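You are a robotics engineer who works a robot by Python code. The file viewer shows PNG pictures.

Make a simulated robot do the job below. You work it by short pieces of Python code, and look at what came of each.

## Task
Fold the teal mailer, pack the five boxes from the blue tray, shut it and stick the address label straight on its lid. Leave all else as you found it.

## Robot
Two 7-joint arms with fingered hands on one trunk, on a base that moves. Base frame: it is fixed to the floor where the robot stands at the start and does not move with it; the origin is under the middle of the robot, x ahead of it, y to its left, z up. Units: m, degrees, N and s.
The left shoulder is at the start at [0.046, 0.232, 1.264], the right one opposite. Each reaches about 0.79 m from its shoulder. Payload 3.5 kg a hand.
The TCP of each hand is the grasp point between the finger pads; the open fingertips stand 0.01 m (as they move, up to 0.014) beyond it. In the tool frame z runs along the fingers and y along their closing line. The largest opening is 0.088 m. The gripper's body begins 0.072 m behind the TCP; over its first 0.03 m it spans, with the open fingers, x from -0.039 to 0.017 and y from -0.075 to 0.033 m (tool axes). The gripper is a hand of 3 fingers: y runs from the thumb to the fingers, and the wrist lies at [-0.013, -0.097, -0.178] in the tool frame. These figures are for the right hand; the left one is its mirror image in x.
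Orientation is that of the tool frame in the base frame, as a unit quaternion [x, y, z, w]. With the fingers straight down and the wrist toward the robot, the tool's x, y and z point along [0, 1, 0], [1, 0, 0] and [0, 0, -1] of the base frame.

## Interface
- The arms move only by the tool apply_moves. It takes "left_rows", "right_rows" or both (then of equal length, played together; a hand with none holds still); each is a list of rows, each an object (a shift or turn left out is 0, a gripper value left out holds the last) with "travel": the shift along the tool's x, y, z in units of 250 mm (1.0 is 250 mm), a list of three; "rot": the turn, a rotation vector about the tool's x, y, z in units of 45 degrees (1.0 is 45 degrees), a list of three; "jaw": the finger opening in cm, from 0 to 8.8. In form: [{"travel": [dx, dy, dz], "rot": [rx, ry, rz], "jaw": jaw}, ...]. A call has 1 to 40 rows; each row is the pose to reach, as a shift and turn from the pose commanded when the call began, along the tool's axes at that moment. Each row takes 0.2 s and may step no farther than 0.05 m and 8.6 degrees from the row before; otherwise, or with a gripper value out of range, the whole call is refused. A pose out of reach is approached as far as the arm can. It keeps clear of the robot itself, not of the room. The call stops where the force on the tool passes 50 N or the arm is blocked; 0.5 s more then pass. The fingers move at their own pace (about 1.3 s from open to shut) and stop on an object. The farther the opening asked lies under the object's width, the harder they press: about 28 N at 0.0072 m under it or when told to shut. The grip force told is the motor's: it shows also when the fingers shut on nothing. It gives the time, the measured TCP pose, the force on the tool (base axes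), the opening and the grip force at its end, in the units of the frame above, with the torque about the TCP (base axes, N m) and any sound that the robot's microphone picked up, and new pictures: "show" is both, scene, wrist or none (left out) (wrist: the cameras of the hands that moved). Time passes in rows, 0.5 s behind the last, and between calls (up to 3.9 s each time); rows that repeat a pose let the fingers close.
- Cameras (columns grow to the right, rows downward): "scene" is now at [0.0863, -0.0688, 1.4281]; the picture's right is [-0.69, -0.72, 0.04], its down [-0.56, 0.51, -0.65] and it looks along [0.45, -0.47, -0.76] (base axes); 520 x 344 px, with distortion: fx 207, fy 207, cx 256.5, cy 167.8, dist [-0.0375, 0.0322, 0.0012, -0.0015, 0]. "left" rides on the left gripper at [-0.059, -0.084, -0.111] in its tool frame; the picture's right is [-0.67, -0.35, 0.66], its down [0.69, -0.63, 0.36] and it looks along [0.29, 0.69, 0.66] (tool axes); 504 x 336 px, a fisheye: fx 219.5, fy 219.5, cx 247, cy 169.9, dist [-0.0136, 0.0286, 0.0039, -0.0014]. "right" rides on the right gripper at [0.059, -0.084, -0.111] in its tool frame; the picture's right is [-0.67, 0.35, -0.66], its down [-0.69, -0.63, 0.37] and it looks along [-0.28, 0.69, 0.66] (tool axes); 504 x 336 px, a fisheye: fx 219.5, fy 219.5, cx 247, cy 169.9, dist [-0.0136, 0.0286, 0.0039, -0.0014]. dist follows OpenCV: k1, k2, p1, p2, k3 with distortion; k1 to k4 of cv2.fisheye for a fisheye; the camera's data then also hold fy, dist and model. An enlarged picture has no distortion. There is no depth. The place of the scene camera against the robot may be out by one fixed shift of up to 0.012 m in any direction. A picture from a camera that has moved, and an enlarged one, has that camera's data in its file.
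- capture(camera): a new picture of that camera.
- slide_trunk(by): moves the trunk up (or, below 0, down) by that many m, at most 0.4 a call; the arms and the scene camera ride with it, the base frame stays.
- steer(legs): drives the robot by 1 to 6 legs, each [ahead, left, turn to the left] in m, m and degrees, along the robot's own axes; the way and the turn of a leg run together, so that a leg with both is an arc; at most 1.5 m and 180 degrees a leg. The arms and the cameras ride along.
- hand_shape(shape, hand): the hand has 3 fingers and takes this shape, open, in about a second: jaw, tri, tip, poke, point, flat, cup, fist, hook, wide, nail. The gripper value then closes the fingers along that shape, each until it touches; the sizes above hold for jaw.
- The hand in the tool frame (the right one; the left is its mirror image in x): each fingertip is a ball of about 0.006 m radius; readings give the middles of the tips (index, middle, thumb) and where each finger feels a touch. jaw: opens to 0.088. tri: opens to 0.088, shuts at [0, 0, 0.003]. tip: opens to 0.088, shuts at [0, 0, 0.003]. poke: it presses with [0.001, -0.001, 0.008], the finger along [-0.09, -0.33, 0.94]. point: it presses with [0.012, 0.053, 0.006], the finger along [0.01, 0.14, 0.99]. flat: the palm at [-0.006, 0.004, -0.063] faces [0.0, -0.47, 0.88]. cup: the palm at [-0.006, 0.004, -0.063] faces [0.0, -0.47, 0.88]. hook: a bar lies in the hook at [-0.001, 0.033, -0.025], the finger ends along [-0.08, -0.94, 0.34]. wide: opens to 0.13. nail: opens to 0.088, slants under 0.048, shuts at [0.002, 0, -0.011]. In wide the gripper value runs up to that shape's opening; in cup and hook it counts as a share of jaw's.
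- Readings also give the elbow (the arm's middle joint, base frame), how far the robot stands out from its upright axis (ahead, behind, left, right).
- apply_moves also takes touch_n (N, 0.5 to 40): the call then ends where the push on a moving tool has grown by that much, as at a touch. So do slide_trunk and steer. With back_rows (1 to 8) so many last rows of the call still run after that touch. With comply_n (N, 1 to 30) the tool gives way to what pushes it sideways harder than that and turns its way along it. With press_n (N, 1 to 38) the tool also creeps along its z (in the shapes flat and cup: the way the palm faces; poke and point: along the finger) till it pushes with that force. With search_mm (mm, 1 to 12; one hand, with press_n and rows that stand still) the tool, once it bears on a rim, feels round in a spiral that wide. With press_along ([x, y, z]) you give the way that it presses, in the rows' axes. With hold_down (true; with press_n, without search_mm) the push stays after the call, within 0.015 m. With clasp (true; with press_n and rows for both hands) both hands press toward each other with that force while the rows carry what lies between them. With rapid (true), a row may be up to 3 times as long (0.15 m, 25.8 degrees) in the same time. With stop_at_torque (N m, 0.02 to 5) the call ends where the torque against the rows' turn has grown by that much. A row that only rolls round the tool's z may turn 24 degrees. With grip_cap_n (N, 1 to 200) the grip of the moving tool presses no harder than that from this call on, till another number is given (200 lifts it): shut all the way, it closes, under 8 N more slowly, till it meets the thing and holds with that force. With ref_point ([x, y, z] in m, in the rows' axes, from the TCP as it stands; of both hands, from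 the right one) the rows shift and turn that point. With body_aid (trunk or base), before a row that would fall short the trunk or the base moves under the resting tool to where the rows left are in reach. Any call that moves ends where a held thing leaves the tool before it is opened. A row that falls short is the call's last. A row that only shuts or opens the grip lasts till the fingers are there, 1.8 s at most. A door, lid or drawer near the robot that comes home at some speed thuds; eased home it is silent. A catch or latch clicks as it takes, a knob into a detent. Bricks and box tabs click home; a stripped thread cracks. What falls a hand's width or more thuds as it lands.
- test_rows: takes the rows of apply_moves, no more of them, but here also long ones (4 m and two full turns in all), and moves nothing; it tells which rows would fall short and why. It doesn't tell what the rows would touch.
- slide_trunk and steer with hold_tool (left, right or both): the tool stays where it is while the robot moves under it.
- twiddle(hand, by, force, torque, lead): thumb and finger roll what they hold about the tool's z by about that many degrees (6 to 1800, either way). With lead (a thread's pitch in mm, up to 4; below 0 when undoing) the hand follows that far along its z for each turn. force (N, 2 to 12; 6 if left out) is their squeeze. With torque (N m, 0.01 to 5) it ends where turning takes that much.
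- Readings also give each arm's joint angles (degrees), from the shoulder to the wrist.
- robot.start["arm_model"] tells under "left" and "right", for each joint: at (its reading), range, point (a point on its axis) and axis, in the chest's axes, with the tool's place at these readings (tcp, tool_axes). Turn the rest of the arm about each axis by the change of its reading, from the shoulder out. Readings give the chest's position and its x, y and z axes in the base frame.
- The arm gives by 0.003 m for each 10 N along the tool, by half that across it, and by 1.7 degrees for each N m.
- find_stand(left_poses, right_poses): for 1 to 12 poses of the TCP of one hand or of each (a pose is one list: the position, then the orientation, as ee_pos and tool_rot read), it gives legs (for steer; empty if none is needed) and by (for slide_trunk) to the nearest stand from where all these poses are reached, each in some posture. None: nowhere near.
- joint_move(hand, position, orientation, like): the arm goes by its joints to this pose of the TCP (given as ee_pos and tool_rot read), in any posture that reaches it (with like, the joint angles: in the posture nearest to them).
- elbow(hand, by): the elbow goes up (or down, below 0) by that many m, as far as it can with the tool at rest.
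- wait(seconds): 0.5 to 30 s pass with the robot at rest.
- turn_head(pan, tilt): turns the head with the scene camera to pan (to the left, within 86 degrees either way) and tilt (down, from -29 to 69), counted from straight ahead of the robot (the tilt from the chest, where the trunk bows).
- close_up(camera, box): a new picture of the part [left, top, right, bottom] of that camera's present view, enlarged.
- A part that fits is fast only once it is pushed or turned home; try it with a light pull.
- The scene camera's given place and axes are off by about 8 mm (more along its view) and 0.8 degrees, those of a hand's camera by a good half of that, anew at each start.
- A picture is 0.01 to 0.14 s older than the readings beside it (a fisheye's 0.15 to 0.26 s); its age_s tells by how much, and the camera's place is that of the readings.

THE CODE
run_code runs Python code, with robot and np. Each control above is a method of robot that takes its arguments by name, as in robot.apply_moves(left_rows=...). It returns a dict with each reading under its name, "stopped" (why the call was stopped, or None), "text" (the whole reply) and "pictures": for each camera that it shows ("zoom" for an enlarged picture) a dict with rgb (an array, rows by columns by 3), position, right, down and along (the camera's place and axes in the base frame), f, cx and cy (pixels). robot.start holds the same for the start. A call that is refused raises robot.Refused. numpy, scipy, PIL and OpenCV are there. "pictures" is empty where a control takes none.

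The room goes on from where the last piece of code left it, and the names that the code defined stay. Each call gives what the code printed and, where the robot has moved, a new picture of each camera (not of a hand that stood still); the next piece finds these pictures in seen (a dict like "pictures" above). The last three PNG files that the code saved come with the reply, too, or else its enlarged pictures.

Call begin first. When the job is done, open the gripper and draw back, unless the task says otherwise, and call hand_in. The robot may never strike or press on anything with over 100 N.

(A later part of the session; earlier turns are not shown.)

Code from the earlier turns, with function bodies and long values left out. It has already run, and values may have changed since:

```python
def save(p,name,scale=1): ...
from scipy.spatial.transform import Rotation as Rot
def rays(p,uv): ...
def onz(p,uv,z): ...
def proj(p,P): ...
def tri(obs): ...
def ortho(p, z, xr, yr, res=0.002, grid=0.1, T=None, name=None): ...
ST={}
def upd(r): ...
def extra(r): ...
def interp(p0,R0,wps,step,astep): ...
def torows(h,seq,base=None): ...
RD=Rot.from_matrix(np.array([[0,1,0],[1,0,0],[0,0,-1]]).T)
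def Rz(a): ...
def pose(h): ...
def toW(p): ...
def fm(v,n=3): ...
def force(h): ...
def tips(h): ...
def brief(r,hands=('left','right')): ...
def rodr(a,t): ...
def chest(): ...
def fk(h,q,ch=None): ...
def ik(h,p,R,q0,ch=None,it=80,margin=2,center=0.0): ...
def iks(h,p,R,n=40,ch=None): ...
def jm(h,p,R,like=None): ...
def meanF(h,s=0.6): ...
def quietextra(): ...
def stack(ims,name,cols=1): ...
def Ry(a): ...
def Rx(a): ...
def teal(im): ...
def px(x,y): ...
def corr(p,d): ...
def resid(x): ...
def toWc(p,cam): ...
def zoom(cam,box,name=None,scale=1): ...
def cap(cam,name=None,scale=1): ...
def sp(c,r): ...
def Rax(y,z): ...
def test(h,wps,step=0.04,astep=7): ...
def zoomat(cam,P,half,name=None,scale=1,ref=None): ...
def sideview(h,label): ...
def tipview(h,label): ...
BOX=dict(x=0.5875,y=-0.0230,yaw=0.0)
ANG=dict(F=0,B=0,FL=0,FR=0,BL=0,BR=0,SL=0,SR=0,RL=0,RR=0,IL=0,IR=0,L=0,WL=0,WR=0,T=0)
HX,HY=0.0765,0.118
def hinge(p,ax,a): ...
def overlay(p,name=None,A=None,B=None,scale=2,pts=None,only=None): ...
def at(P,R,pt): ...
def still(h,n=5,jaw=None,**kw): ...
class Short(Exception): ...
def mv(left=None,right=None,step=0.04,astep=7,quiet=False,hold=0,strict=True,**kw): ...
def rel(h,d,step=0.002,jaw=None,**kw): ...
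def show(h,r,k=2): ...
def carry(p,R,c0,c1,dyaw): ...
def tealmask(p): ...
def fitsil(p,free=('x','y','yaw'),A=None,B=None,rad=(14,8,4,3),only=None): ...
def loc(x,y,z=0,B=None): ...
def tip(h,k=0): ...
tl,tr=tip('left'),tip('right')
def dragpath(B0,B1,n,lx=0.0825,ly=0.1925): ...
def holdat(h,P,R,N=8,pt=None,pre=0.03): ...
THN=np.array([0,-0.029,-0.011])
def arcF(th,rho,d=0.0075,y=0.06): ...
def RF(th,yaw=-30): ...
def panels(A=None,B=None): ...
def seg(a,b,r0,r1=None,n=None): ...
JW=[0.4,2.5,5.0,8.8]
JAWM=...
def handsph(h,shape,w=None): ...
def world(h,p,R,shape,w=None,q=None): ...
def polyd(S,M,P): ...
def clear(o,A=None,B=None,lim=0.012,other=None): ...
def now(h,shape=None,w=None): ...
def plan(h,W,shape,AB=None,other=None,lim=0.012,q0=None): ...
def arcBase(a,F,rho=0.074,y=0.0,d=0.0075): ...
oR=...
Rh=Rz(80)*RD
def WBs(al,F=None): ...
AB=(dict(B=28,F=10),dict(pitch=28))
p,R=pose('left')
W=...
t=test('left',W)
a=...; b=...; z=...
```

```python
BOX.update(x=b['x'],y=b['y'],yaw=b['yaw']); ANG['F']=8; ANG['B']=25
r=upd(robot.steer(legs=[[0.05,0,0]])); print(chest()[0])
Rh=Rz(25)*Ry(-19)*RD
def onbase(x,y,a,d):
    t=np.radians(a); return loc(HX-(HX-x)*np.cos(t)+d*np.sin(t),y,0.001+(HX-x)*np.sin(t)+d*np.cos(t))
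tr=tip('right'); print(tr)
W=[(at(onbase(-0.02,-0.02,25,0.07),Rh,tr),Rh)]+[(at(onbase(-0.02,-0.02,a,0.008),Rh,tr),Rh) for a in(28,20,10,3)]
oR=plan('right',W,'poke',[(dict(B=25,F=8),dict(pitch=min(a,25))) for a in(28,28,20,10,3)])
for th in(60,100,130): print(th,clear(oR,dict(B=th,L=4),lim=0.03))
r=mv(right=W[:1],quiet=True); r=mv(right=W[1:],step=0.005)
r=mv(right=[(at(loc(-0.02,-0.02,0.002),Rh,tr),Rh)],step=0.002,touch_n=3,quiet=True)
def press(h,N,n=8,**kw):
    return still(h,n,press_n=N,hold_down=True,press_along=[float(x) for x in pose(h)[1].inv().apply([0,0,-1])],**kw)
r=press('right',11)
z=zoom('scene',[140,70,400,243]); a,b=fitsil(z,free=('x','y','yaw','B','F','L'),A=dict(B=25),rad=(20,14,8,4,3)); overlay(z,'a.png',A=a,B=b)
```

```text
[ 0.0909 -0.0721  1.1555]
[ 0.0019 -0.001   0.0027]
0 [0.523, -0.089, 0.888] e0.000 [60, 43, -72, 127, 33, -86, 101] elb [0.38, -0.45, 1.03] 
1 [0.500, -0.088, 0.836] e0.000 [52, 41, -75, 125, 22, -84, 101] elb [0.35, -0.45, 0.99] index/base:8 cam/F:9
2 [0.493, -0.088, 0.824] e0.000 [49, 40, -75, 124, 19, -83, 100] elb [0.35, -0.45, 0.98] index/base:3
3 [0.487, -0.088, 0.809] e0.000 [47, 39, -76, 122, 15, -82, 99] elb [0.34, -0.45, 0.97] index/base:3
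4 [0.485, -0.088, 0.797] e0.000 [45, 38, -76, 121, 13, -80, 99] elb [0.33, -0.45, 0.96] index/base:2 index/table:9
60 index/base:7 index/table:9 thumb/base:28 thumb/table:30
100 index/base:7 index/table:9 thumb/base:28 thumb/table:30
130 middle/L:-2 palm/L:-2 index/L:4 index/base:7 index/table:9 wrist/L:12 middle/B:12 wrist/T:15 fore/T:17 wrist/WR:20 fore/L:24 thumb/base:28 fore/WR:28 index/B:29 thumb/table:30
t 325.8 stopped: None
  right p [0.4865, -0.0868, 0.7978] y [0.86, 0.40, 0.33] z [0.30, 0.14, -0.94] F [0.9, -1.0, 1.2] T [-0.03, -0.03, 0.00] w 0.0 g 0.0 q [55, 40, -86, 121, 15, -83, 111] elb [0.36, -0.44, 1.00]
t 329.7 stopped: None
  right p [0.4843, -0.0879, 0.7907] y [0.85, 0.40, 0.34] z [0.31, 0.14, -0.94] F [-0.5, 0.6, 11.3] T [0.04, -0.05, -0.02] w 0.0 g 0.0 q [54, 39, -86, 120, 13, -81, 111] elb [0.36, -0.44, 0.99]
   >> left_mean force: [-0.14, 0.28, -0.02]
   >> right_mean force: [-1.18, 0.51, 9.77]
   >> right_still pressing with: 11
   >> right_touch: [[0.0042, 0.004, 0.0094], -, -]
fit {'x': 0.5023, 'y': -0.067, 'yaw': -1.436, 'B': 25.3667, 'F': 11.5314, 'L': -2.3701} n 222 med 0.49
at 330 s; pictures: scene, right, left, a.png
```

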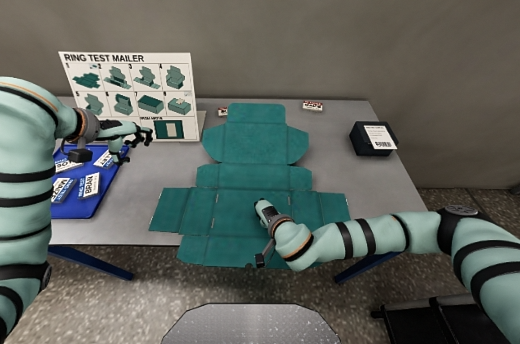

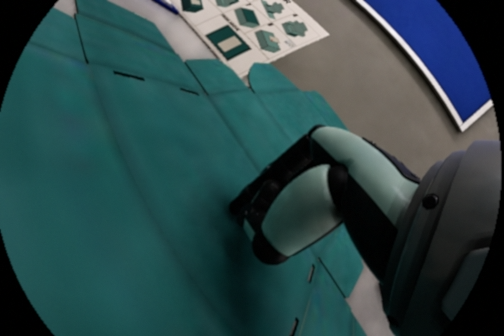

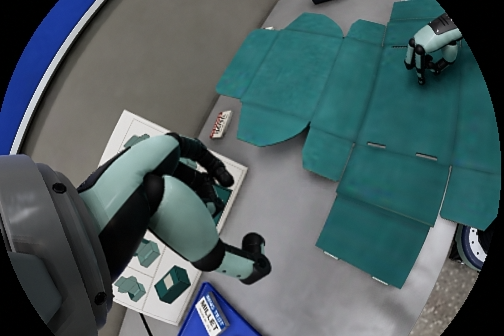

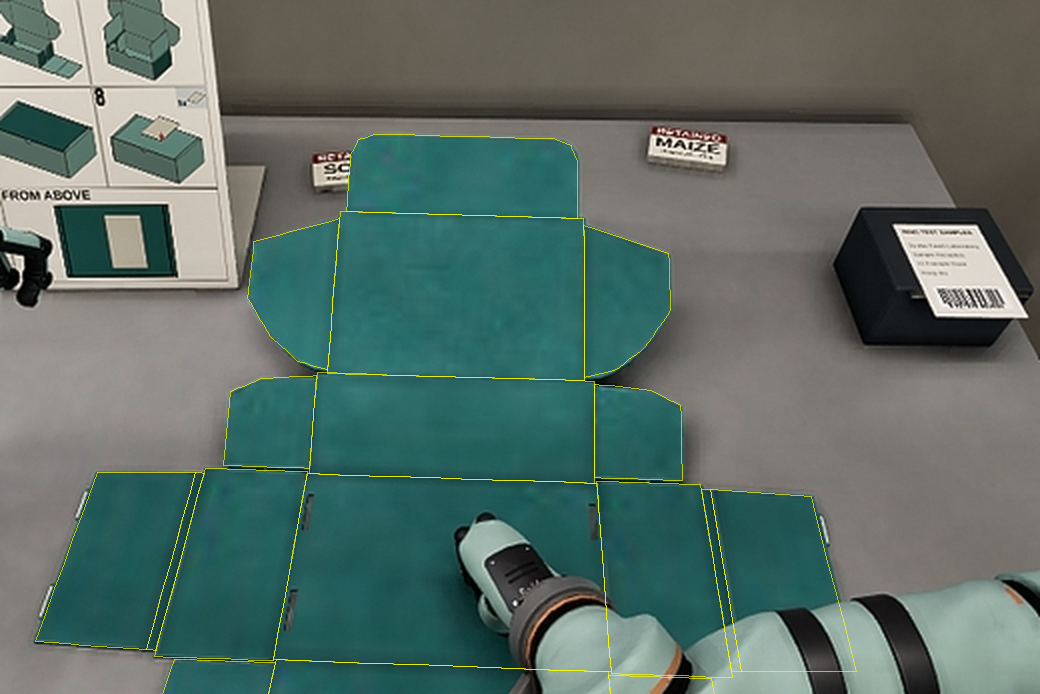

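```python
BOX.update(x=b['x'],y=b['y'],yaw=b['yaw']); ANG.update(F=11.5,B=25.4,L=-2.4)
FP=np.array([0.002,0.0306,0.003])
def RBox(): return Rz(BOX['yaw'])
def poseB(th,phi,gam,beta,rho=0.085,y=0.112,d=0.007,w=5):
    t=np.radians(th);f=np.radians(phi)
    P=loc(HX+rho*np.cos(t)+d*np.sin(t),y,0.001+rho*np.sin(t)-d*np.cos(t))
    er=np.array([np.cos(f),0,np.sin(f)]);no=np.array([np.sin(f),0,-np.cos(f)])
    z=np.array([0,-1,0])*np.cos(np.radians(beta))-er*np.sin(np.radians(beta))
    g=np.radians(gam); R=RBox()*Rax(no*np.cos(g)-z*np.sin(g),z*np.cos(g)+no*np.sin(g))
    return (at(P,R,FP),R,w)
oR=now('right')
spec=[(25,25,10,0,0.09,0.21),(25,25,10,0,0.09,0.125),(40,35,5,5,0.087,0.115),(60,50,0,10,0.085,0.112),(90,75,0,15,0.085,0.112),(120,100,0,20,0.085,0.112),(135,115,0,20,0.085,0.112)]
W=[poseB(*s) for s in spec]
q0=iks('left',W[0][0],W[0][1],20)
for a in q0[:8]: print(round(a[0]),fm(a[1],0),fm(a[2],2))
plan('left',W,'jaw',[(dict(B=s[0],L=0),None) for s in spec],other=oR);
```

```text
54 [43, 49, -36, 70, -94, 65, -118] [0.32, 0.36, 1.00]
54 [43, 49, -36, 70, -95, 65, -118] [0.32, 0.36, 1.00]
49 [58, 59, -68, 70, -59, 47, -123] [0.35, 0.38, 1.07]
46 [61, 60, -75, 70, -52, 45, -126] [0.35, 0.38, 1.08]
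46 [61, 60, -75, 70, -52, 45, -126] [0.35, 0.38, 1.08]
40 [38, 17, 17, 69, 89, -108, 108] [0.32, 0.24, 0.92]
40 [38, 17, 17, 69, 89, -108, 108] [0.32, 0.24, 0.92]
19 [89, 55, -128, 70, -143, -41, 35] [0.40, 0.33, 1.16]
0 [0.657, 0.137, 0.841] e0.000 [37, 30, -4, 69, 101, -91, 106] elb [0.31, 0.30, 0.94] middle/table:12
1 [0.655, 0.052, 0.841] e0.000 [37, 25, -10, 75, 92, -84, 114] elb [0.31, 0.27, 0.92] index/WL:-0 middle/BL:0 middle/WL:4 middle/B:4 index/BL:10 index/B:10 middle/table:12 palm/BL:12
2 [0.637, 0.045, 0.858] e0.000 [34, 24, -9, 80, 95, -82, 102] elb [0.30, 0.27, 0.92] middle/B:-1 middle/BL:-0 index/WL:0 index/L:4 middle/WL:4 middle/L:5 index/B:5 index/BL:7 palm/BL:9
3 [0.608, 0.045, 0.873] e0.000 [28, 24, -6, 88, 98, -80, 86] elb [0.27, 0.28, 0.90] middle/B:-1 middle/BL:-0 index/WL:1 index/L:2 middle/L:4 index/B:4 middle/WL:5 index/BL:6 palm/BL:10
4 [0.560, 0.046, 0.877] e0.000 [15, 20, -3, 103, 91, -69, 60] elb [0.20, 0.27, 0.87] middle/B:-2 middle/BL:-1 index/WL:2 index/L:2 middle/L:4 index/B:4 middle/WL:5 index/BL:7 palm/WL:11
5 [0.515, 0.047, 0.856] e0.000 [3, 13, -0, 108, 96, -59, 20] elb [0.13, 0.24, 0.85] middle/B:-2 middle/BL:-2 index/WL:2 index/L:3 middle/L:3 middle/WL:4 index/B:4 palm/WL:6 index/BL:7
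6 [0.498, 0.047, 0.836] e0.000 [-2, 8, 2, 102, 112, -60, -11] elb [0.11, 0.21, 0.85] middle/B:-2 middle/BL:-2 index/WL:2 index/L:3 middle/L:3 middle/WL:4 index/B:4 palm/WL:6 index/BL:7
at 330 s; pictures: none, as the robot has not moved
```

```python
r=upd(robot.hand_shape(shape='jaw',hand='left'))
p0,R0,_=poseB(25,25,10,0,0.09,0.215,d=0.011)
W0=[(p0+[-0.03,0.02,0.10],R0,5),(p0,R0,5)]
print(test('left',W0))
r=mv(left=W0[:1],step=0.03); r=mv(left=W0[1:],step=0.015,hold=2)
print(clear(now('left'),lim=0.02))
r=mv(left=[poseB(25,25,10,0,0.09,0.122,d=0.011)],step=0.006,hold=3,touch_n=3)
cl=cap('left','b.png',2)
z=zoom('scene',[140,70,400,243]); overlay(z,'a.png',pts=tips('left'))
```

```text
every row is in reach
left fingertips at the last pose, as now bent (base frame): [[0.682, -0.149, 0.799], [0.669, -0.144, 0.795], [0.636, -0.143, 0.882]]
t 334.8 stopped: None
  left p [0.6271, 0.1632, 0.9390] y [0.42, 0.16, -0.89] z [0.05, -0.99, -0.16] F [-0.7, -1.0, -0.4] T [0.01, -0.00, 0.01] w 0.0492 g 0.1 q [34, 36, 4, 86, 111, -107, 126] elb [0.30, 0.32, 0.95]
   >> right_still pressing with: 11
   >> right_touch: [[0.0057, -0.0063, 0.0061], -, -]
t 337.0 stopped: None
  left p [0.6596, 0.1391, 0.8371] y [0.42, 0.16, -0.89] z [0.05, -0.99, -0.16] F [0.7, 0.8, 0.7] T [-0.05, 0.01, 0.00] w 0.0492 g 0.0 q [37, 26, 4, 67, 97, -97, 105] elb [0.31, 0.28, 0.93]
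   >> left_mean force: [-0.02, -0.31, -0.19]
   >> right_mean force: [-0.3, 0.8, 11.13]
   >> right_still pressing with: 11
   >> right_touch: [[0.0061, -0.006, 0.006], -, -]
middle/table:8
t 341.7 stopped: None
  left p [0.6588, 0.0497, 0.8372] y [0.42, 0.16, -0.89] z [0.05, -0.99, -0.16] F [0.2, -0.1, -0.2] T [-0.02, -0.02, 0.00] w 0.0492 g 0.0 q [37, 18, -1, 74, 88, -92, 113] elb [0.31, 0.24, 0.91]
   >> left_mean force: [0.06, 0.04, 0.57]
   >> right_mean force: [-0.44, 0.74, 10.67]
   >> right_still pressing with: 11
   >> right_touch: [[0.0057, -0.006, 0.0064], -, -]
at 342 s; pictures: scene, left, b.png, a.png
```

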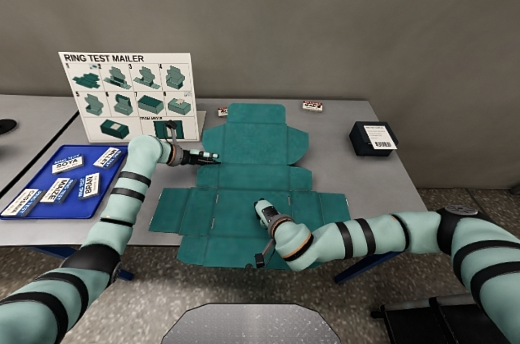

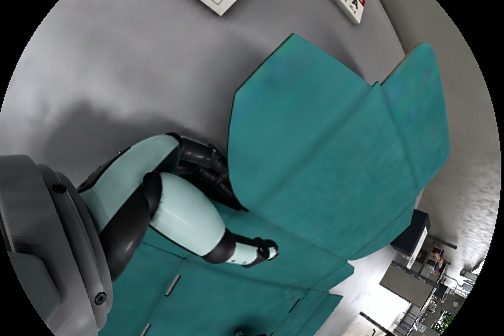

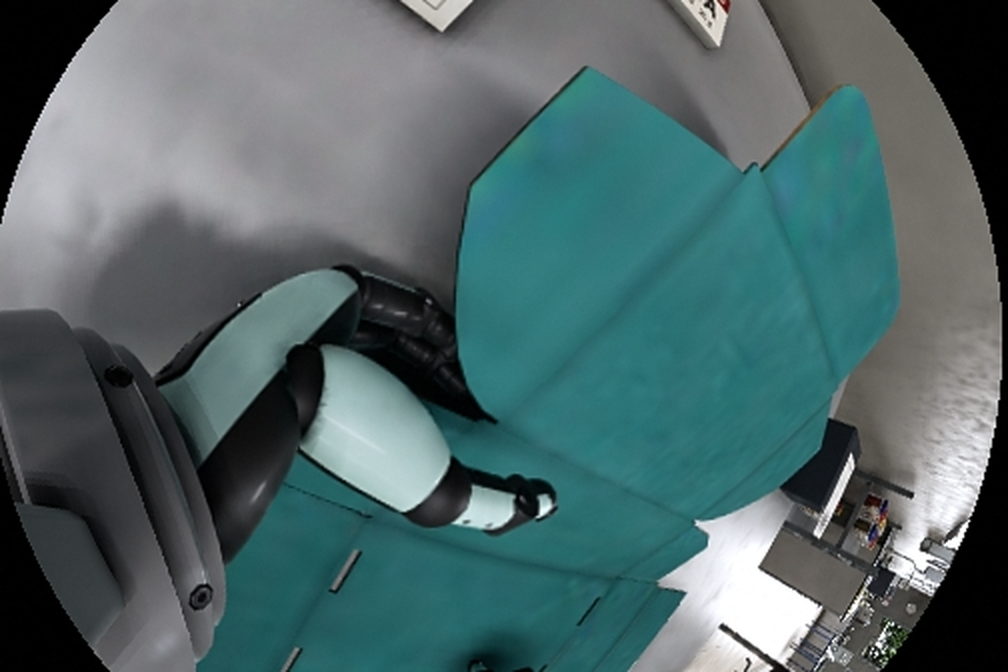

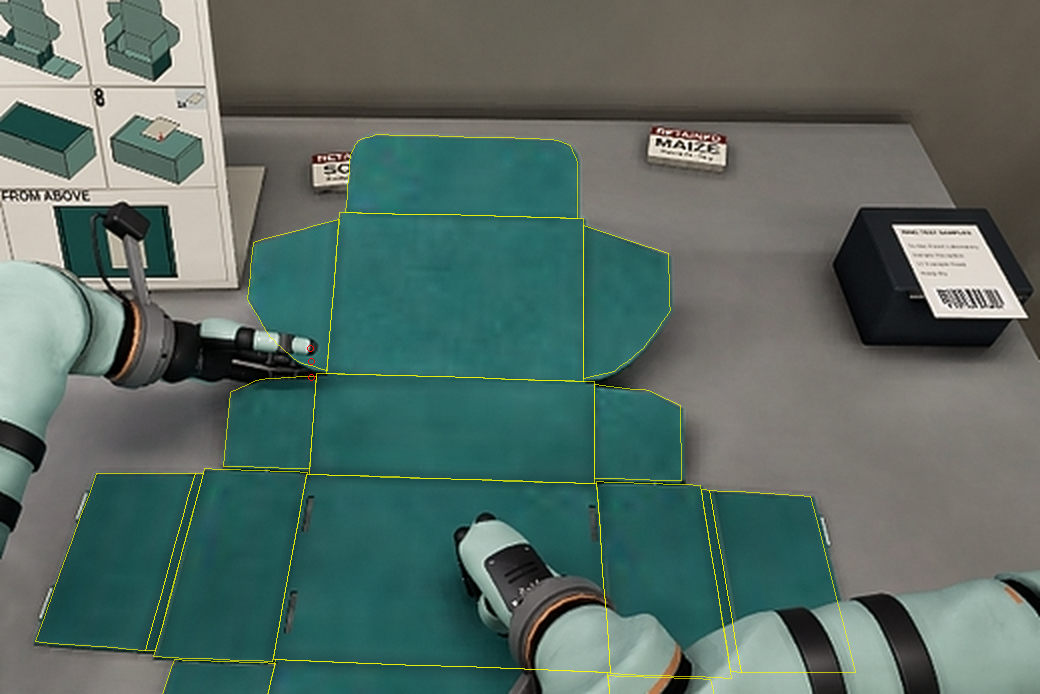

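```python
def pB(th,d=0.007,y=None):
    return poseB(th,np.interp(th,[25,40,60,90,120,150],[25,35,50,75,100,128]),np.interp(th,[25,40,60],[10,5,0]),np.interp(th,[25,40,60,90,120],[0,5,10,15,20]),np.interp(th,[25,45],[0.088,0.084]),np.interp(th,[25,45],[0.116,0.109]) if y is None else y,d)
for al in([27,32,37,42],[48,54,60,66],[72,78,84,90]):
    r=mv(left=[pB(a) for a in al],step=0.006,astep=3,hold=4,quiet=True); show('left',r,1)
z=zoom('scene',[110,30,410,230]); overlay(z,'a.png',A=dict(B=90,L=0),pts=tips('left'))
```

```text
[0.6433, 0.0401, 0.8273] F [0.96, -0.07, -0.65] Fo [-0.82, 0.75, 10.78] [[-0.0059, 0.0265, 0.002], [0.0101, 0.0265, 0.002], None] [0.009, 0.0312, 0.0029]
[0.6194, 0.0403, 0.8492] F [1.75, 0.52, -2.67] Fo [-0.28, 0.99, 10.86] [None, [0.0103, 0.0272, 0.0032], None] [0.009, 0.0312, 0.0029]
[0.5877, 0.0441, 0.8599] F [2.88, 1.44, -0.12] Fo [-0.65, 0.54, 11.46] [None, [0.0089, 0.0271, 0.0043], None] [0.009, 0.0312, 0.0029]
at 350 s; pictures: scene, left, a.png
```

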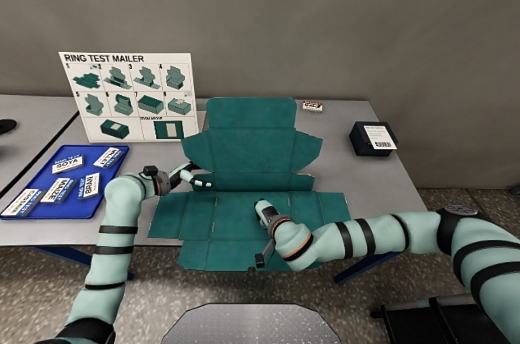

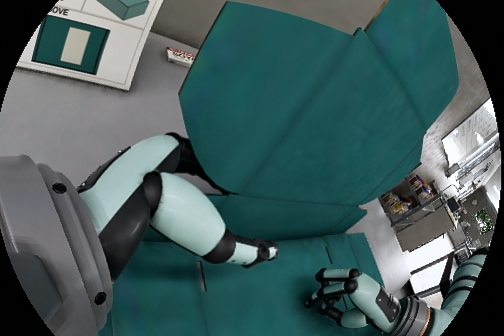

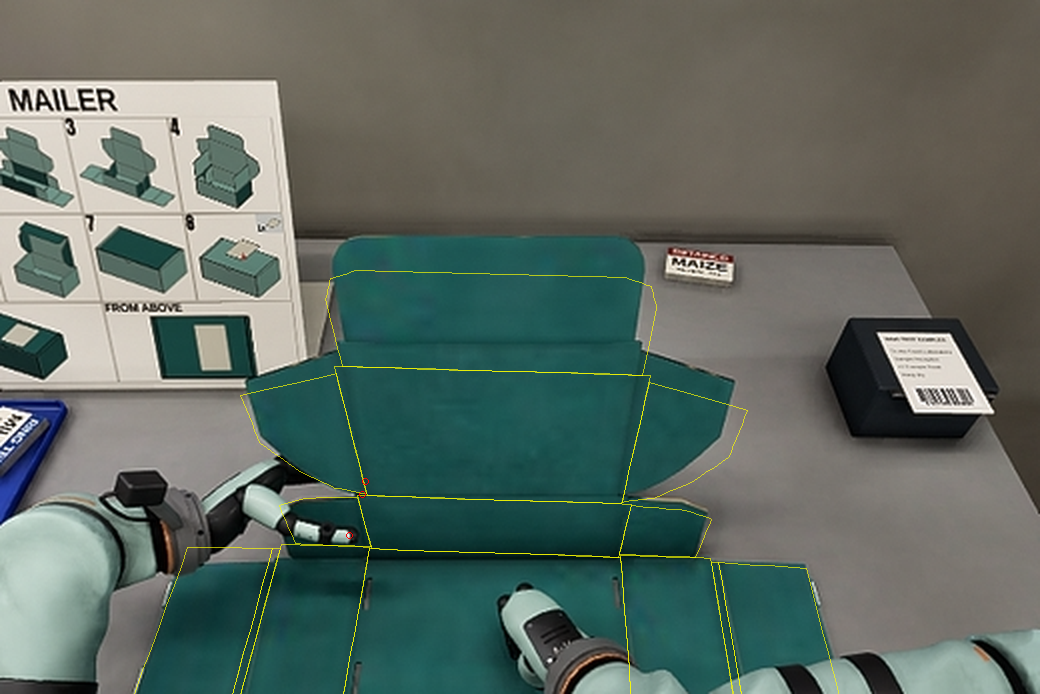

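```python
z=zoom('scene',[110,50,410,280]); a,b=fitsil(z,free=('x','y','yaw','B','L'),A=dict(B=83,L=0),rad=(14,8,4,3)); BOX.update(x=b['x'],y=b['y'],yaw=b['yaw'])
oR=now('right')
for th in(115,122,128): print(th,clear(oR,dict(B=th,L=3),lim=0.03))
for al in([92,98,104,110],[115,120,124]):
    r=mv(left=[pB(a,d=0.006) for a in al],step=0.006,astep=3,hold=4,quiet=True); show('left',r,1)
z=zoom('scene',[110,50,410,280]); a,b=fitsil(z,free=('x','y','yaw','B','L'),A=dict(B=122,L=2),rad=(24,14,8,4,3)); overlay(z,'a.png',A=a,B=b)
cap('left','b.png',2)
r=mv(left=[pB(a) for a in(115,105,95,85,78)],step=0.006,astep=3,hold=4,quiet=True); show('left',r,1)
z=zoom('scene',[110,50,410,280]); a,b=fitsil(z,free=('x','y','yaw','B','L'),A=dict(B=85,L=0),B=b,rad=(24,14,8,4,3)); overlay(z,'c.png',A=a,B=b)
```

```text
fit {'x': 0.4934, 'y': -0.0674, 'yaw': 0.7658, 'B': 80.9924, 'L': -1.7056} n 279 med 0.5
115 index/base:0 index/table:2 thumb/base:21 thumb/table:23 middle/L:25 middle/base:25 palm/L:27 middle/table:27 middle/B:27
122 index/base:0 index/table:2 middle/L:12 palm/L:13 middle/B:17 index/L:18 thumb/base:21 thumb/table:23 middle/base:25 middle/table:27 palm/B:29
128 middle/L:-0 index/base:0 palm/L:1 index/table:2 index/L:6 middle/B:8 wrist/L:19 thumb/base:21 index/B:22 thumb/table:23 palm/B:25 middle/base:25 fore/T:26 wrist/T:27 middle/table:27 fore/L:29 wrist/WR:30
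[0.5457, 0.0428, 0.8556] F [1.83, -0.76, 1.91] Fo [-0.87, 1.13, 11.42] [None, [0.0113, 0.0273, 0.0039], None] [0.009, 0.0312, 0.0029]
[0.5284, 0.0436, 0.8471] F [2.31, -2.05, 1.45] Fo [-1.14, 1.46, 11.48] [None, [0.0109, 0.0271, 0.0031], None] [0.009, 0.0312, 0.0029]
fit {'x': 0.4954, 'y': -0.0674, 'yaw': 0.9859, 'B': 120.6615, 'L': 0.736} n 560 med 0.5
[0.5901, 0.0460, 0.8535] F [-0.23, 0.15, -0.17] Fo [-0.80, 0.34, 10.92] None [0.0094, 0.0325, 0.0046]
fit {'x': 0.4937, 'y': -0.0674, 'yaw': 0.7292, 'B': 87.7824, 'L': -0.4039} n 280 med 0.5
at 359 s; pictures: scene, left, a.png, b.png, c.png
```

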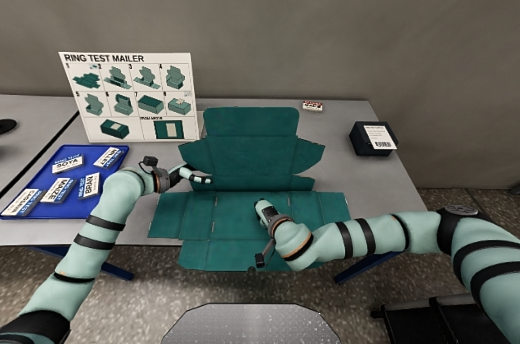

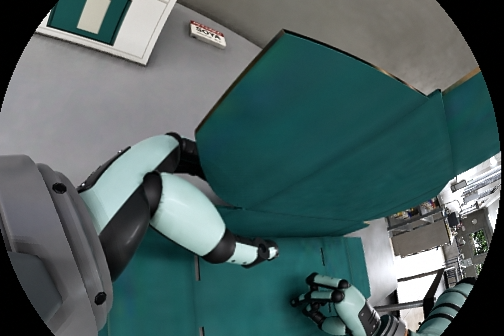

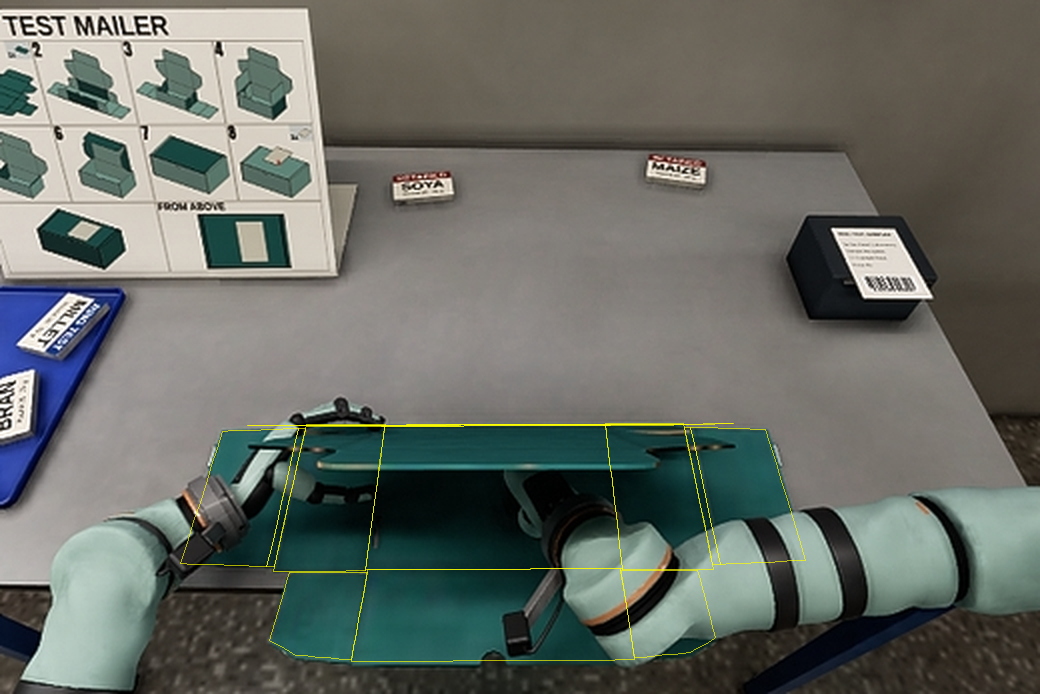

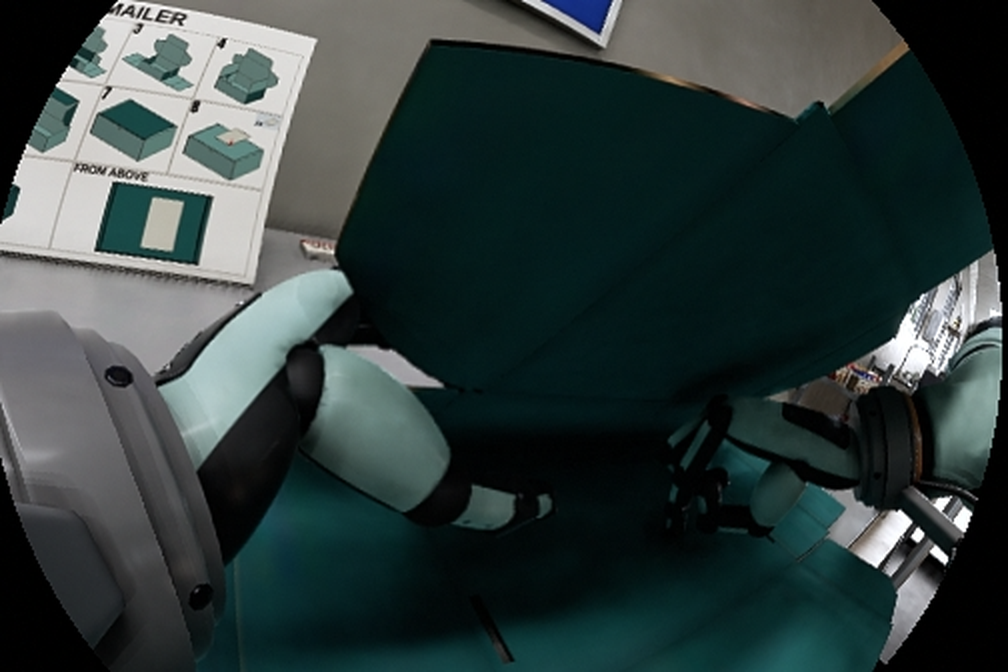

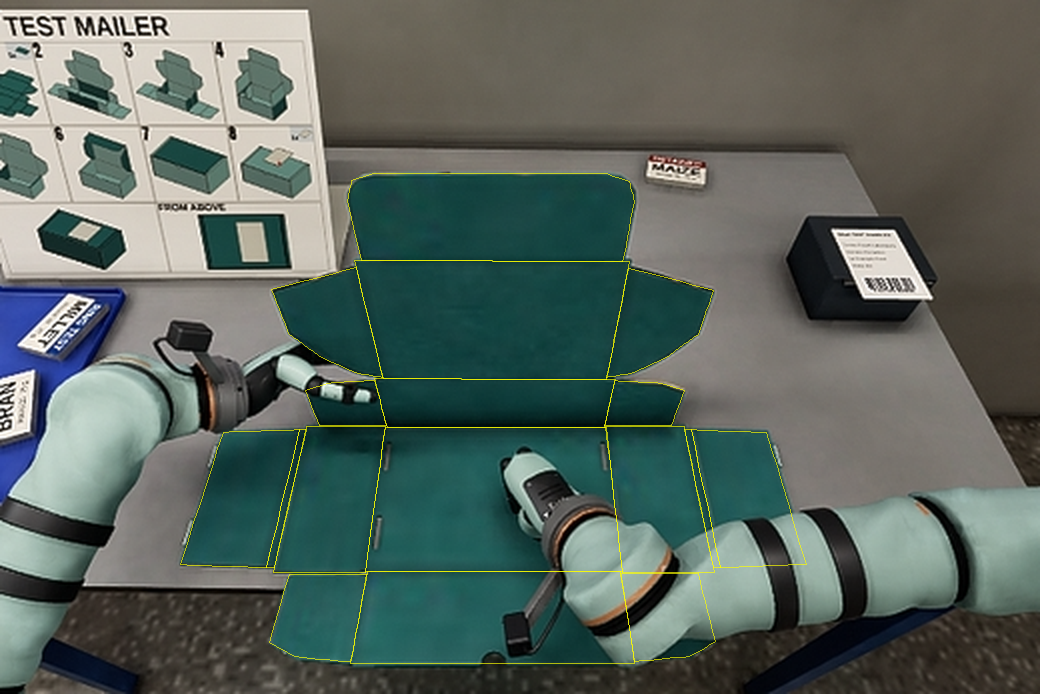

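```python
BOX.update(x=b['x'],y=b['y'],yaw=b['yaw']); ANG.update(B=87.8,L=-0.4)
def ponpanel(n,x,y,d,A=None,B=None):
    M=panels(A,B)[n][0]; return (M@np.array([x,y,-d,1]))[:3]
def Rside(h,beta,psi=0,roll=0):
    # fingers point inward (toward the box middle) and down by beta; finger pads face the robot; psi>0 turns the pointing direction away from the robot
    s=1 if h=='left' else -1
    z=np.array([0,-s*np.cos(np.radians(beta)),-np.sin(np.radians(beta))])
    return RBox()*Rz(s*psi)*Rax([1,0,0],z)*Rot.from_euler('z',s*roll,degrees=True)
def IDX(h,w=5):
    s=1 if h=='left' else -1
    return np.array([-0.005*s,np.interp(w,JW,[a[0] for a in JAWM['it']]),0.003])
def earB(h,e,l=0.056,d=0.007,rho=0.052):
    s=1 if h=='left' else -1; n='BL' if s>0 else 'BR'
    R=Rside(h,38,np.interp(e,[0,60,125],[-8,0,15]))
    return (at(ponpanel(n,HX+rho,s*(0.116+l),d,{n:e}),R,IDX(h)),R,5)
p,R=pose('left')
es=[0,20,45,70,90,110,123]
W=[(p+[0.003,0.075,0.0],R,5),earB('left',0,d=0.016,l=0.06)]+[earB('left',e) for e in es]
plan('left',W,'jaw',[(None,None)]*2+[(dict(BL=e),None) for e in es],other=now('right'));
```

```text
0 [0.568, 0.123, 0.876] e0.000 [16, 34, -2, 97, 105, -69, 65] elb [0.21, 0.33, 0.91] 
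1 [0.556, 0.119, 0.830] e0.000 [14, 31, -2, 99, 94, -69, 33] elb [0.20, 0.32, 0.89] index/BL:9 middle/BL:11
2 [0.547, 0.115, 0.831] e0.000 [13, 31, -3, 101, 93, -68, 34] elb [0.19, 0.32, 0.89] index/BL:0 middle/BL:2
3 [0.528, 0.112, 0.831] e0.000 [8, 31, -3, 107, 89, -66, 37] elb [0.16, 0.32, 0.89] index/BL:0 middle/BL:4
4 [0.505, 0.100, 0.832] e0.000 [3, 29, -3, 114, 81, -63, 43] elb [0.14, 0.31, 0.88] index/BL:1 middle/BL:7
5 [0.489, 0.079, 0.833] e0.000 [-1, 25, -6, 120, 70, -62, 50] elb [0.11, 0.29, 0.87] index/BL:1 middle/BL:8
6 [0.484, 0.057, 0.833] e0.000 [-3, 19, -8, 124, 58, -62, 56] elb [0.10, 0.27, 0.86] index/BL:1 middle/BL:9
7 [0.485, 0.035, 0.833] e0.000 [-4, 13, -11, 126, 47, -62, 61] elb [0.09, 0.23, 0.86] index/BL:1 middle/BL:8
8 [0.489, 0.022, 0.833] e0.000 [-4, 9, -13, 125, 40, -63, 64] elb [0.09, 0.21, 0.85] index/BL:1 middle/BL:8
at 359 s; pictures: none, as the robot has not moved
```

```python
t=test('left',W); print(t)
assert 'every row' in t
r=mv(left=W[:2],step=0.01,astep=4,quiet=True)
for al in([0,10,20,30,45],[60,75,90],[100,110,118,123]):
    r=mv(left=[earB('left',e) for e in al],step=0.005,astep=3,hold=4,quiet=True); show('left',r,0)
z=zoom('scene',[150,140,290,233]); overlay(z,'a.png',A=dict(BL=123),pts=tips('left'))
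r=mv(left=[earB('left',e) for e in (110,95,80,70)],step=0.005,astep=3,hold=2,quiet=True); show('left',r,0)
z=zoom('scene',[150,140,290,233]); overlay(z,'b.png',A=dict(BL=90),pts=tips('left'))
```

```text
every row is in reach
left fingertips at the last pose, as now bent (base frame): [[0.483, -0.195, 0.835], [0.486, -0.186, 0.824], [0.423, -0.181, 0.832]]
[0.5357, 0.0925, 0.8347] F [1.13, 0.59, -0.88] Fo [-0.85, -0.35, 12.10] [[-0.0073, 0.0254, 0.0057], None, None] [-0.0052, 0.0303, 0.003]
[0.5135, 0.0553, 0.8336] F [-0.03, 0.65, 0.31] Fo [-3.15, -1.84, 11.38] [[-0.0081, 0.0321, 0.0098], None, None] [-0.0052, 0.0303, 0.003]
[0.5215, 0.0235, 0.8361] F [-0.31, 0.88, 0.32] Fo [-3.40, -1.63, 11.37] [[-0.0074, 0.0323, 0.0101], None, None] [-0.0051, 0.0311, 0.0042]
[0.5217, 0.0746, 0.8337] F [0.03, -0.45, 0.30] Fo [-2.05, -1.65, 11.10] None [-0.0051, 0.0311, 0.0042]
at 377 s; pictures: scene, left, a.png, b.png
```

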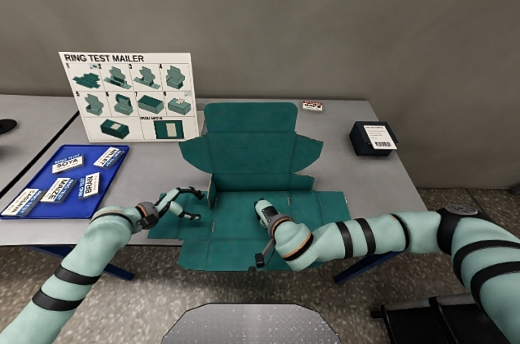

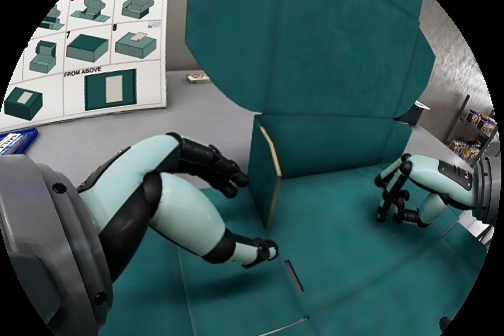

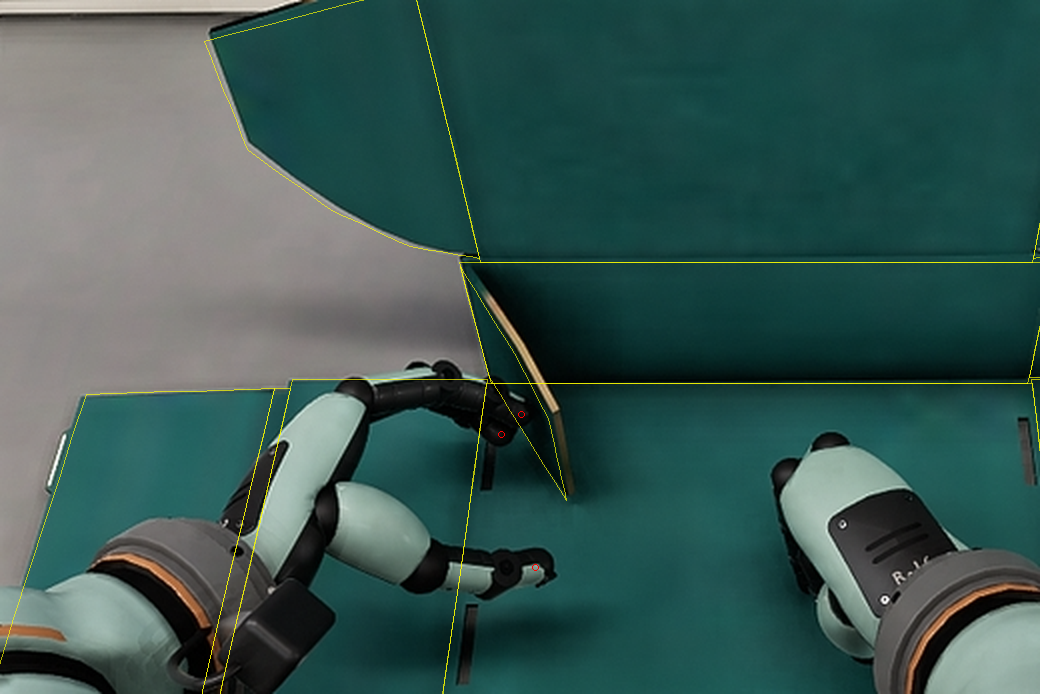

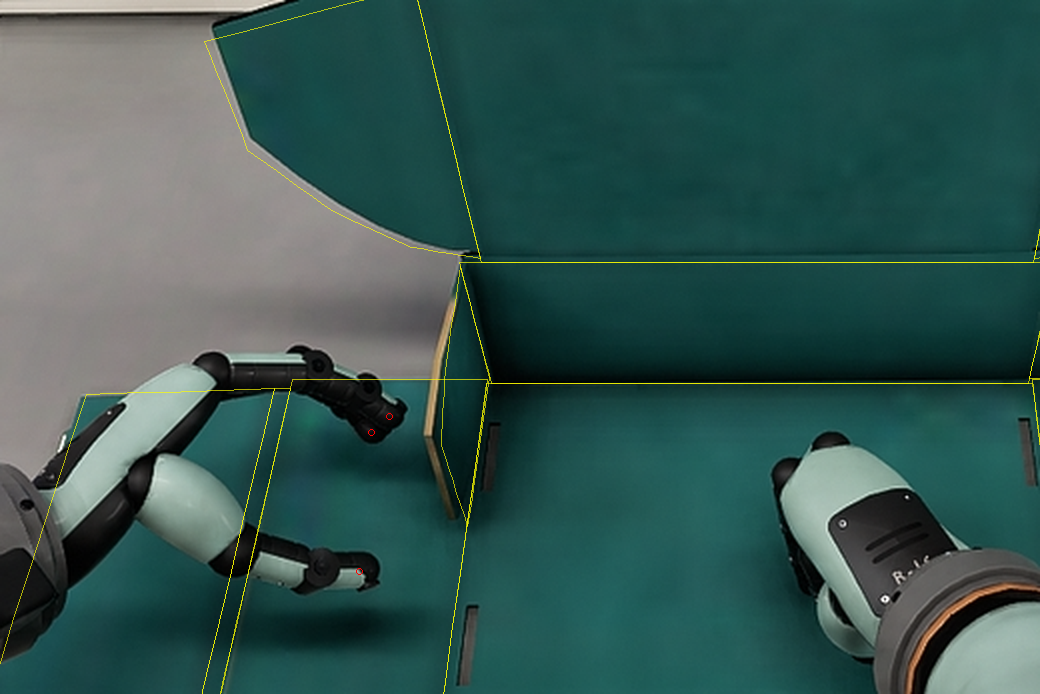

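```python
ANG.update(BL=86,B=86.5)
p,R=pose('left')
r=mv(left=[(p+[-0.01,0.07,0.04],R),([0.47,0.17,0.93],Rz(-45)*RD)],right=[(pose('right')[0]+[0,0,0.04],pose('right')[1])],step=0.02,quiet=True)
r=upd(robot.steer(legs=[[-0.08,0,0]])); print(chest()[0])
r=upd(robot.hand_shape(shape='jaw',hand='right')); r=upd(robot.hand_shape(shape='nail',hand='left'))
z=zoom('scene',[120,50,400,260]); a,b=fitsil(z,free=('x','y','yaw','B','L','F')); overlay(z,'a.png',A=a,B=b)
BOX.update(b); ANG.update(a)
Rh=RBox()*Rz(78)*RD
WH=[(loc(0.016,-0.055,0.011),Rh,5)]
for F in(60,90,110,126):
    oR=plan('right',WH,'jaw',(dict(F=F),None),lim=0.02)
ths=[10,30,50,70,90,110,126]
def pF(t,rho=None,y=0.055,d=0.0075):
    rho=np.interp(t,[20,60],[0.075,0.070]) if rho is None else rho
    R=RBox()*RF(t); return (at(arcF(t,rho,d,y),R,THN),R,4.5)
plan('left',[pF(t) for t in ths],'nail',[(dict(F=t),None) for t in ths],other=oR);
```

```text
[ 0.0092 -0.0716  1.1547]
fit {'x': 0.4947, 'y': -0.0674, 'yaw': 1.3435, 'B': 85.1651, 'L': -0.6203, 'F': 5.4697} n 322 med 0.53
0 [0.512, -0.122, 0.791] e0.000 [107, 26, -143, 79, 41, 26, 50] elb [0.37, -0.31, 1.21] thumb/base:-0 middle/base:0 index/base:1 thumb/table:2 middle/table:2 index/table:3
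0 [0.512, -0.122, 0.791] e0.000 [107, 26, -143, 79, 41, 26, 50] elb [0.37, -0.31, 1.21] thumb/base:-0 middle/base:0 index/base:1 thumb/table:2 middle/table:2 index/table:3
0 [0.512, -0.122, 0.791] e0.000 [107, 26, -143, 79, 41, 26, 50] elb [0.37, -0.31, 1.21] thumb/base:-0 middle/base:0 index/base:1 thumb/table:2 middle/table:2 index/table:3
0 [0.512, -0.122, 0.791] e0.000 [107, 26, -143, 79, 41, 26, 50] elb [0.37, -0.31, 1.21] thumb/base:-0 middle/base:0 index/base:1 thumb/table:2 middle/table:2 index/table:3
0 [0.368, -0.031, 0.793] e0.000 [-6, 18, -37, 123, -4, -39, 30] elb [-0.00, 0.25, 0.86] thumb/F:-0
1 [0.376, -0.031, 0.815] e0.000 [-2, 18, -37, 128, 5, -53, 32] elb [0.02, 0.25, 0.86] thumb/F:0
2 [0.393, -0.030, 0.832] e0.000 [4, 16, -35, 129, 15, -67, 34] elb [0.06, 0.24, 0.86] thumb/F:0
3 [0.413, -0.030, 0.843] e0.000 [11, 14, -32, 127, 24, -78, 36] elb [0.09, 0.23, 0.86] thumb/F:0
4 [0.437, -0.029, 0.848] e0.000 [17, 13, -29, 123, 31, -86, 38] elb [0.13, 0.22, 0.86] thumb/F:0
5 [0.461, -0.029, 0.846] e0.000 [21, 13, -28, 118, 33, -84, 37] elb [0.15, 0.22, 0.87] thumb/F:-0
6 [0.479, -0.028, 0.839] e0.000 [23, 14, -28, 114, 33, -80, 36] elb [0.16, 0.22, 0.87] thumb/F:-0
at 385 s; pictures: scene, right, left, a.png
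```

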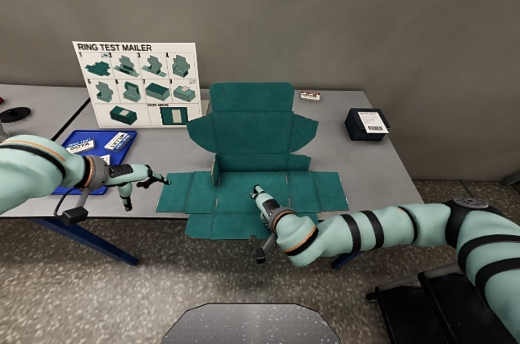

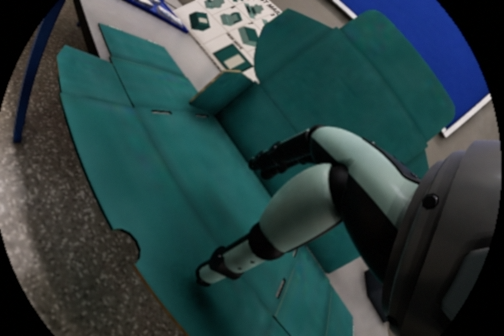

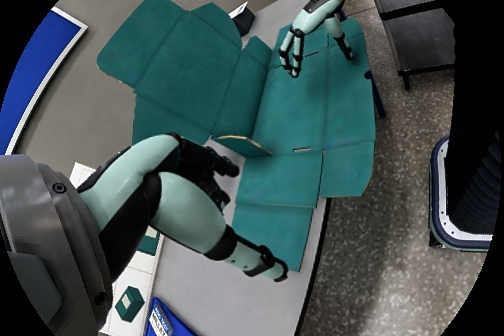

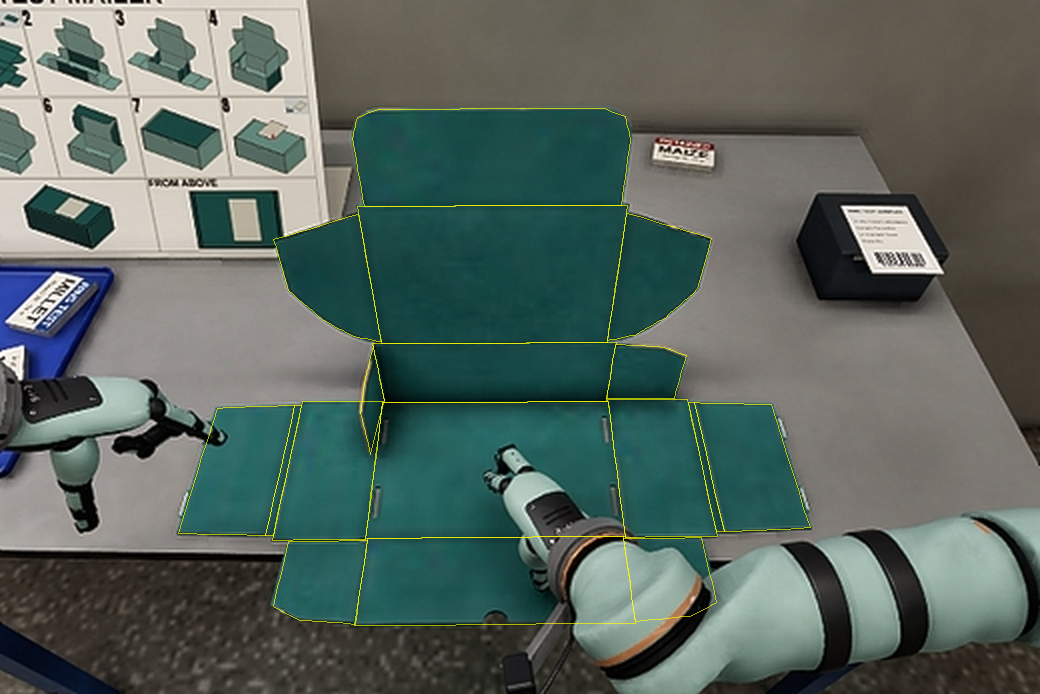

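```python
for i in range(3):
    r=upd(robot.wait(seconds=10))
    z=zoom('scene',[120,50,400,260]); print(r['time_s']); a,b=fitsil(z,free=('x','y','yaw','B','L','F'),rad=(6,4,3))
zl=cap('left'); overlay(zl,'a.png',A=a,B=b)
```

```text
396.7
fit {'x': 0.4946, 'y': -0.0675, 'yaw': 1.3725, 'B': 85.1115, 'L': -0.6287, 'F': 5.3263} n 324 med 0.48
407.9
fit {'x': 0.4948, 'y': -0.0674, 'yaw': 1.3751, 'B': 85.3054, 'L': -0.8671, 'F': 5.215} n 324 med 0.5
419.1
fit {'x': 0.4947, 'y': -0.0674, 'yaw': 1.3498, 'B': 85.1565, 'L': -0.6668, 'F': 5.6225} n 322 med 0.5
at 420 s; pictures: scene, a.png
```

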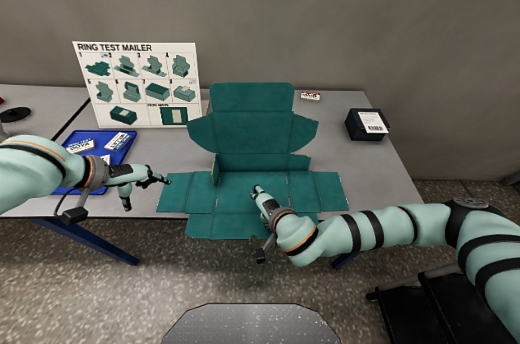

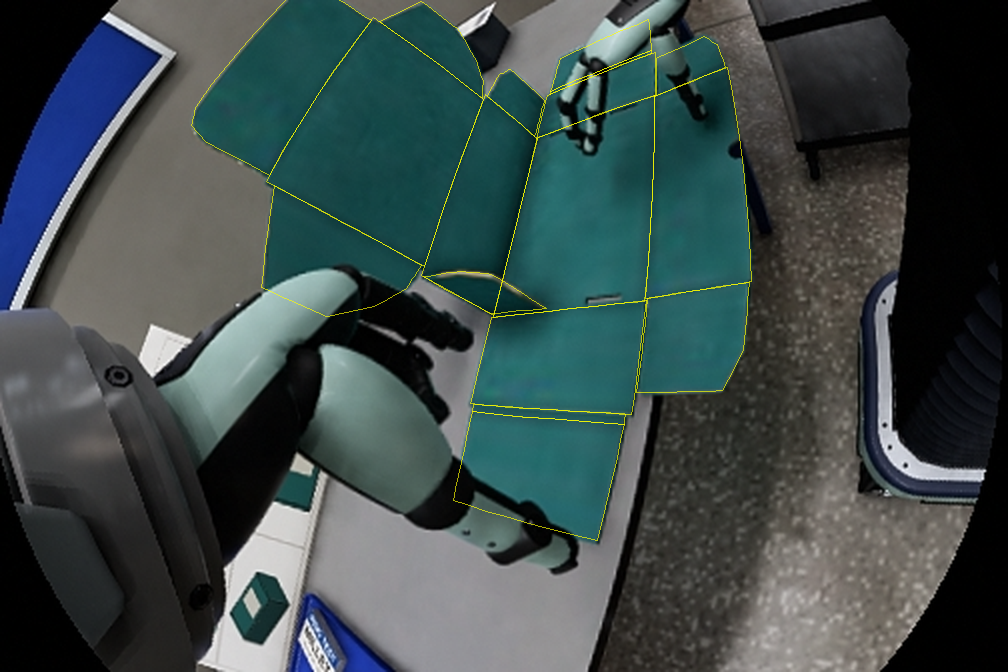

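```python
BOX.update(b); ANG.update(a)
Rh=RBox()*Rz(78)*RD
r=upd(robot.elbow(hand='right',by=-0.05)); brief(r,('right',))
W=[(loc(0.0,-0.05,0.05),RBox()*Rz(50)*RD,5),(loc(0.014,-0.055,0.04),Rh,5),(loc(0.014,-0.055,0.016),Rh,5)]
t=test('right',W); print(t); assert 'every row' in t
r=mv(right=W,step=0.02,hold=2); print(ST['right_fingertips'])
r=mv(right=[(loc(0.014,-0.055,0.005),Rh)],step=0.002,touch_n=3,quiet=True)
r=press('right',14); print(ST['right_fingertips'])
p1=pF(3,rho=0.103); p2=pF(1,rho=0.075)
W=[(p1[0]+[0,0.03,0.08],p1[1],4.5),p1,p2]
t=test('left',W); print(t); assert 'every row' in t
r=mv(left=W[:2],step=0.02,hold=1); r=mv(left=W[2:],step=0.005)
for al in([10,20,30],[40,50,60]):
    r=mv(left=[pF(t) for t in al],step=0.005,hold=4,quiet=True); show('left',r)
z=zoom('scene',[150,130,370,277]); overlay(z,'a.png',A=dict(F=60))
```

```text
t 423.4 stopped: None
  right p [0.4068, -0.0876, 0.8270] y [0.86, 0.40, 0.33] z [0.30, 0.14, -0.94] F [0.1, 0.4, -0.6] T [-0.00, 0.01, 0.02] w 0.087 g 0.2 q [43, 38, -70, 125, 18, -84, 94] elb [0.24, -0.45, 0.96]
every row is in reach
right fingertips at the last pose, as now bent (base frame): [[0.436, -0.281, 0.791], [0.45, -0.287, 0.791], [0.384, -0.363, 0.793]]
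t 426.1 stopped: None
  right p [0.5093, -0.1225, 0.7950] y [0.18, 0.98, 0.00] z [-0.00, 0.00, -1.00] F [-0.0, 1.3, 0.1] T [0.01, 0.00, 0.03] w 0.0507 g 0.1 q [72, 42, -80, 82, 110, -45, -25] elb [0.33, -0.43, 1.07]
   >> left_mean force: [-0.29, 0.13, -0.11]
   >> right_mean force: [0.78, 0.13, -0.04]
[[0.0054, 0.0306, 0.0042], [-0.0096, 0.0317, 0.0026], [-0.0011, -0.0323, 0.003]]
t 429.2 stopped: None
  right p [0.5102, -0.1211, 0.7927] y [0.19, 0.98, 0.01] z [0.00, 0.01, -1.00] F [0.1, -2.2, 16.0] T [-0.03, 0.02, -0.03] w 0.05 g 0.0 q [71, 41, -80, 81, 110, -44, -25] elb [0.33, -0.43, 1.07]
   >> left_mean force: [-0.08, 0.11, 0.03]
   >> right_mean force: [-0.07, -1.51, 12.64]
   >> right_still pressing with: 14
   >> right_touch: [[0.0076, 0.0333, 0.0097], [-0.0081, 0.0303, 0.011], [0.0033, -0.0369, 0.0094]]
[[0.0054, 0.0306, 0.0027], [-0.0085, 0.0317, 0.0029], [-0.0001, -0.0329, 0.0019]]
left hand would fall short: row 3, 4, 5, 6 (row 3: joint 4 at its end (1 is at the shoulder); short by 0.007 m and 1.0 degrees; another posture of the arm reaches the last pose; with body_aid the robot looks for a place from which the rows are in reach)
left fingertips at the last pose, as now bent (base frame): [[0.348, -0.214, 0.808], [0.316, -0.155, 0.812], [0.3, -0.148, 0.753]]
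Traceback (most recent call last):
  File "code60", line 12, in <module>
    t=test('left',W); print(t); assert 'every row' in t
                                       ^^^^^^^^^^^^^^^^
AssertionError
at 429 s; pictures: scene, right
```

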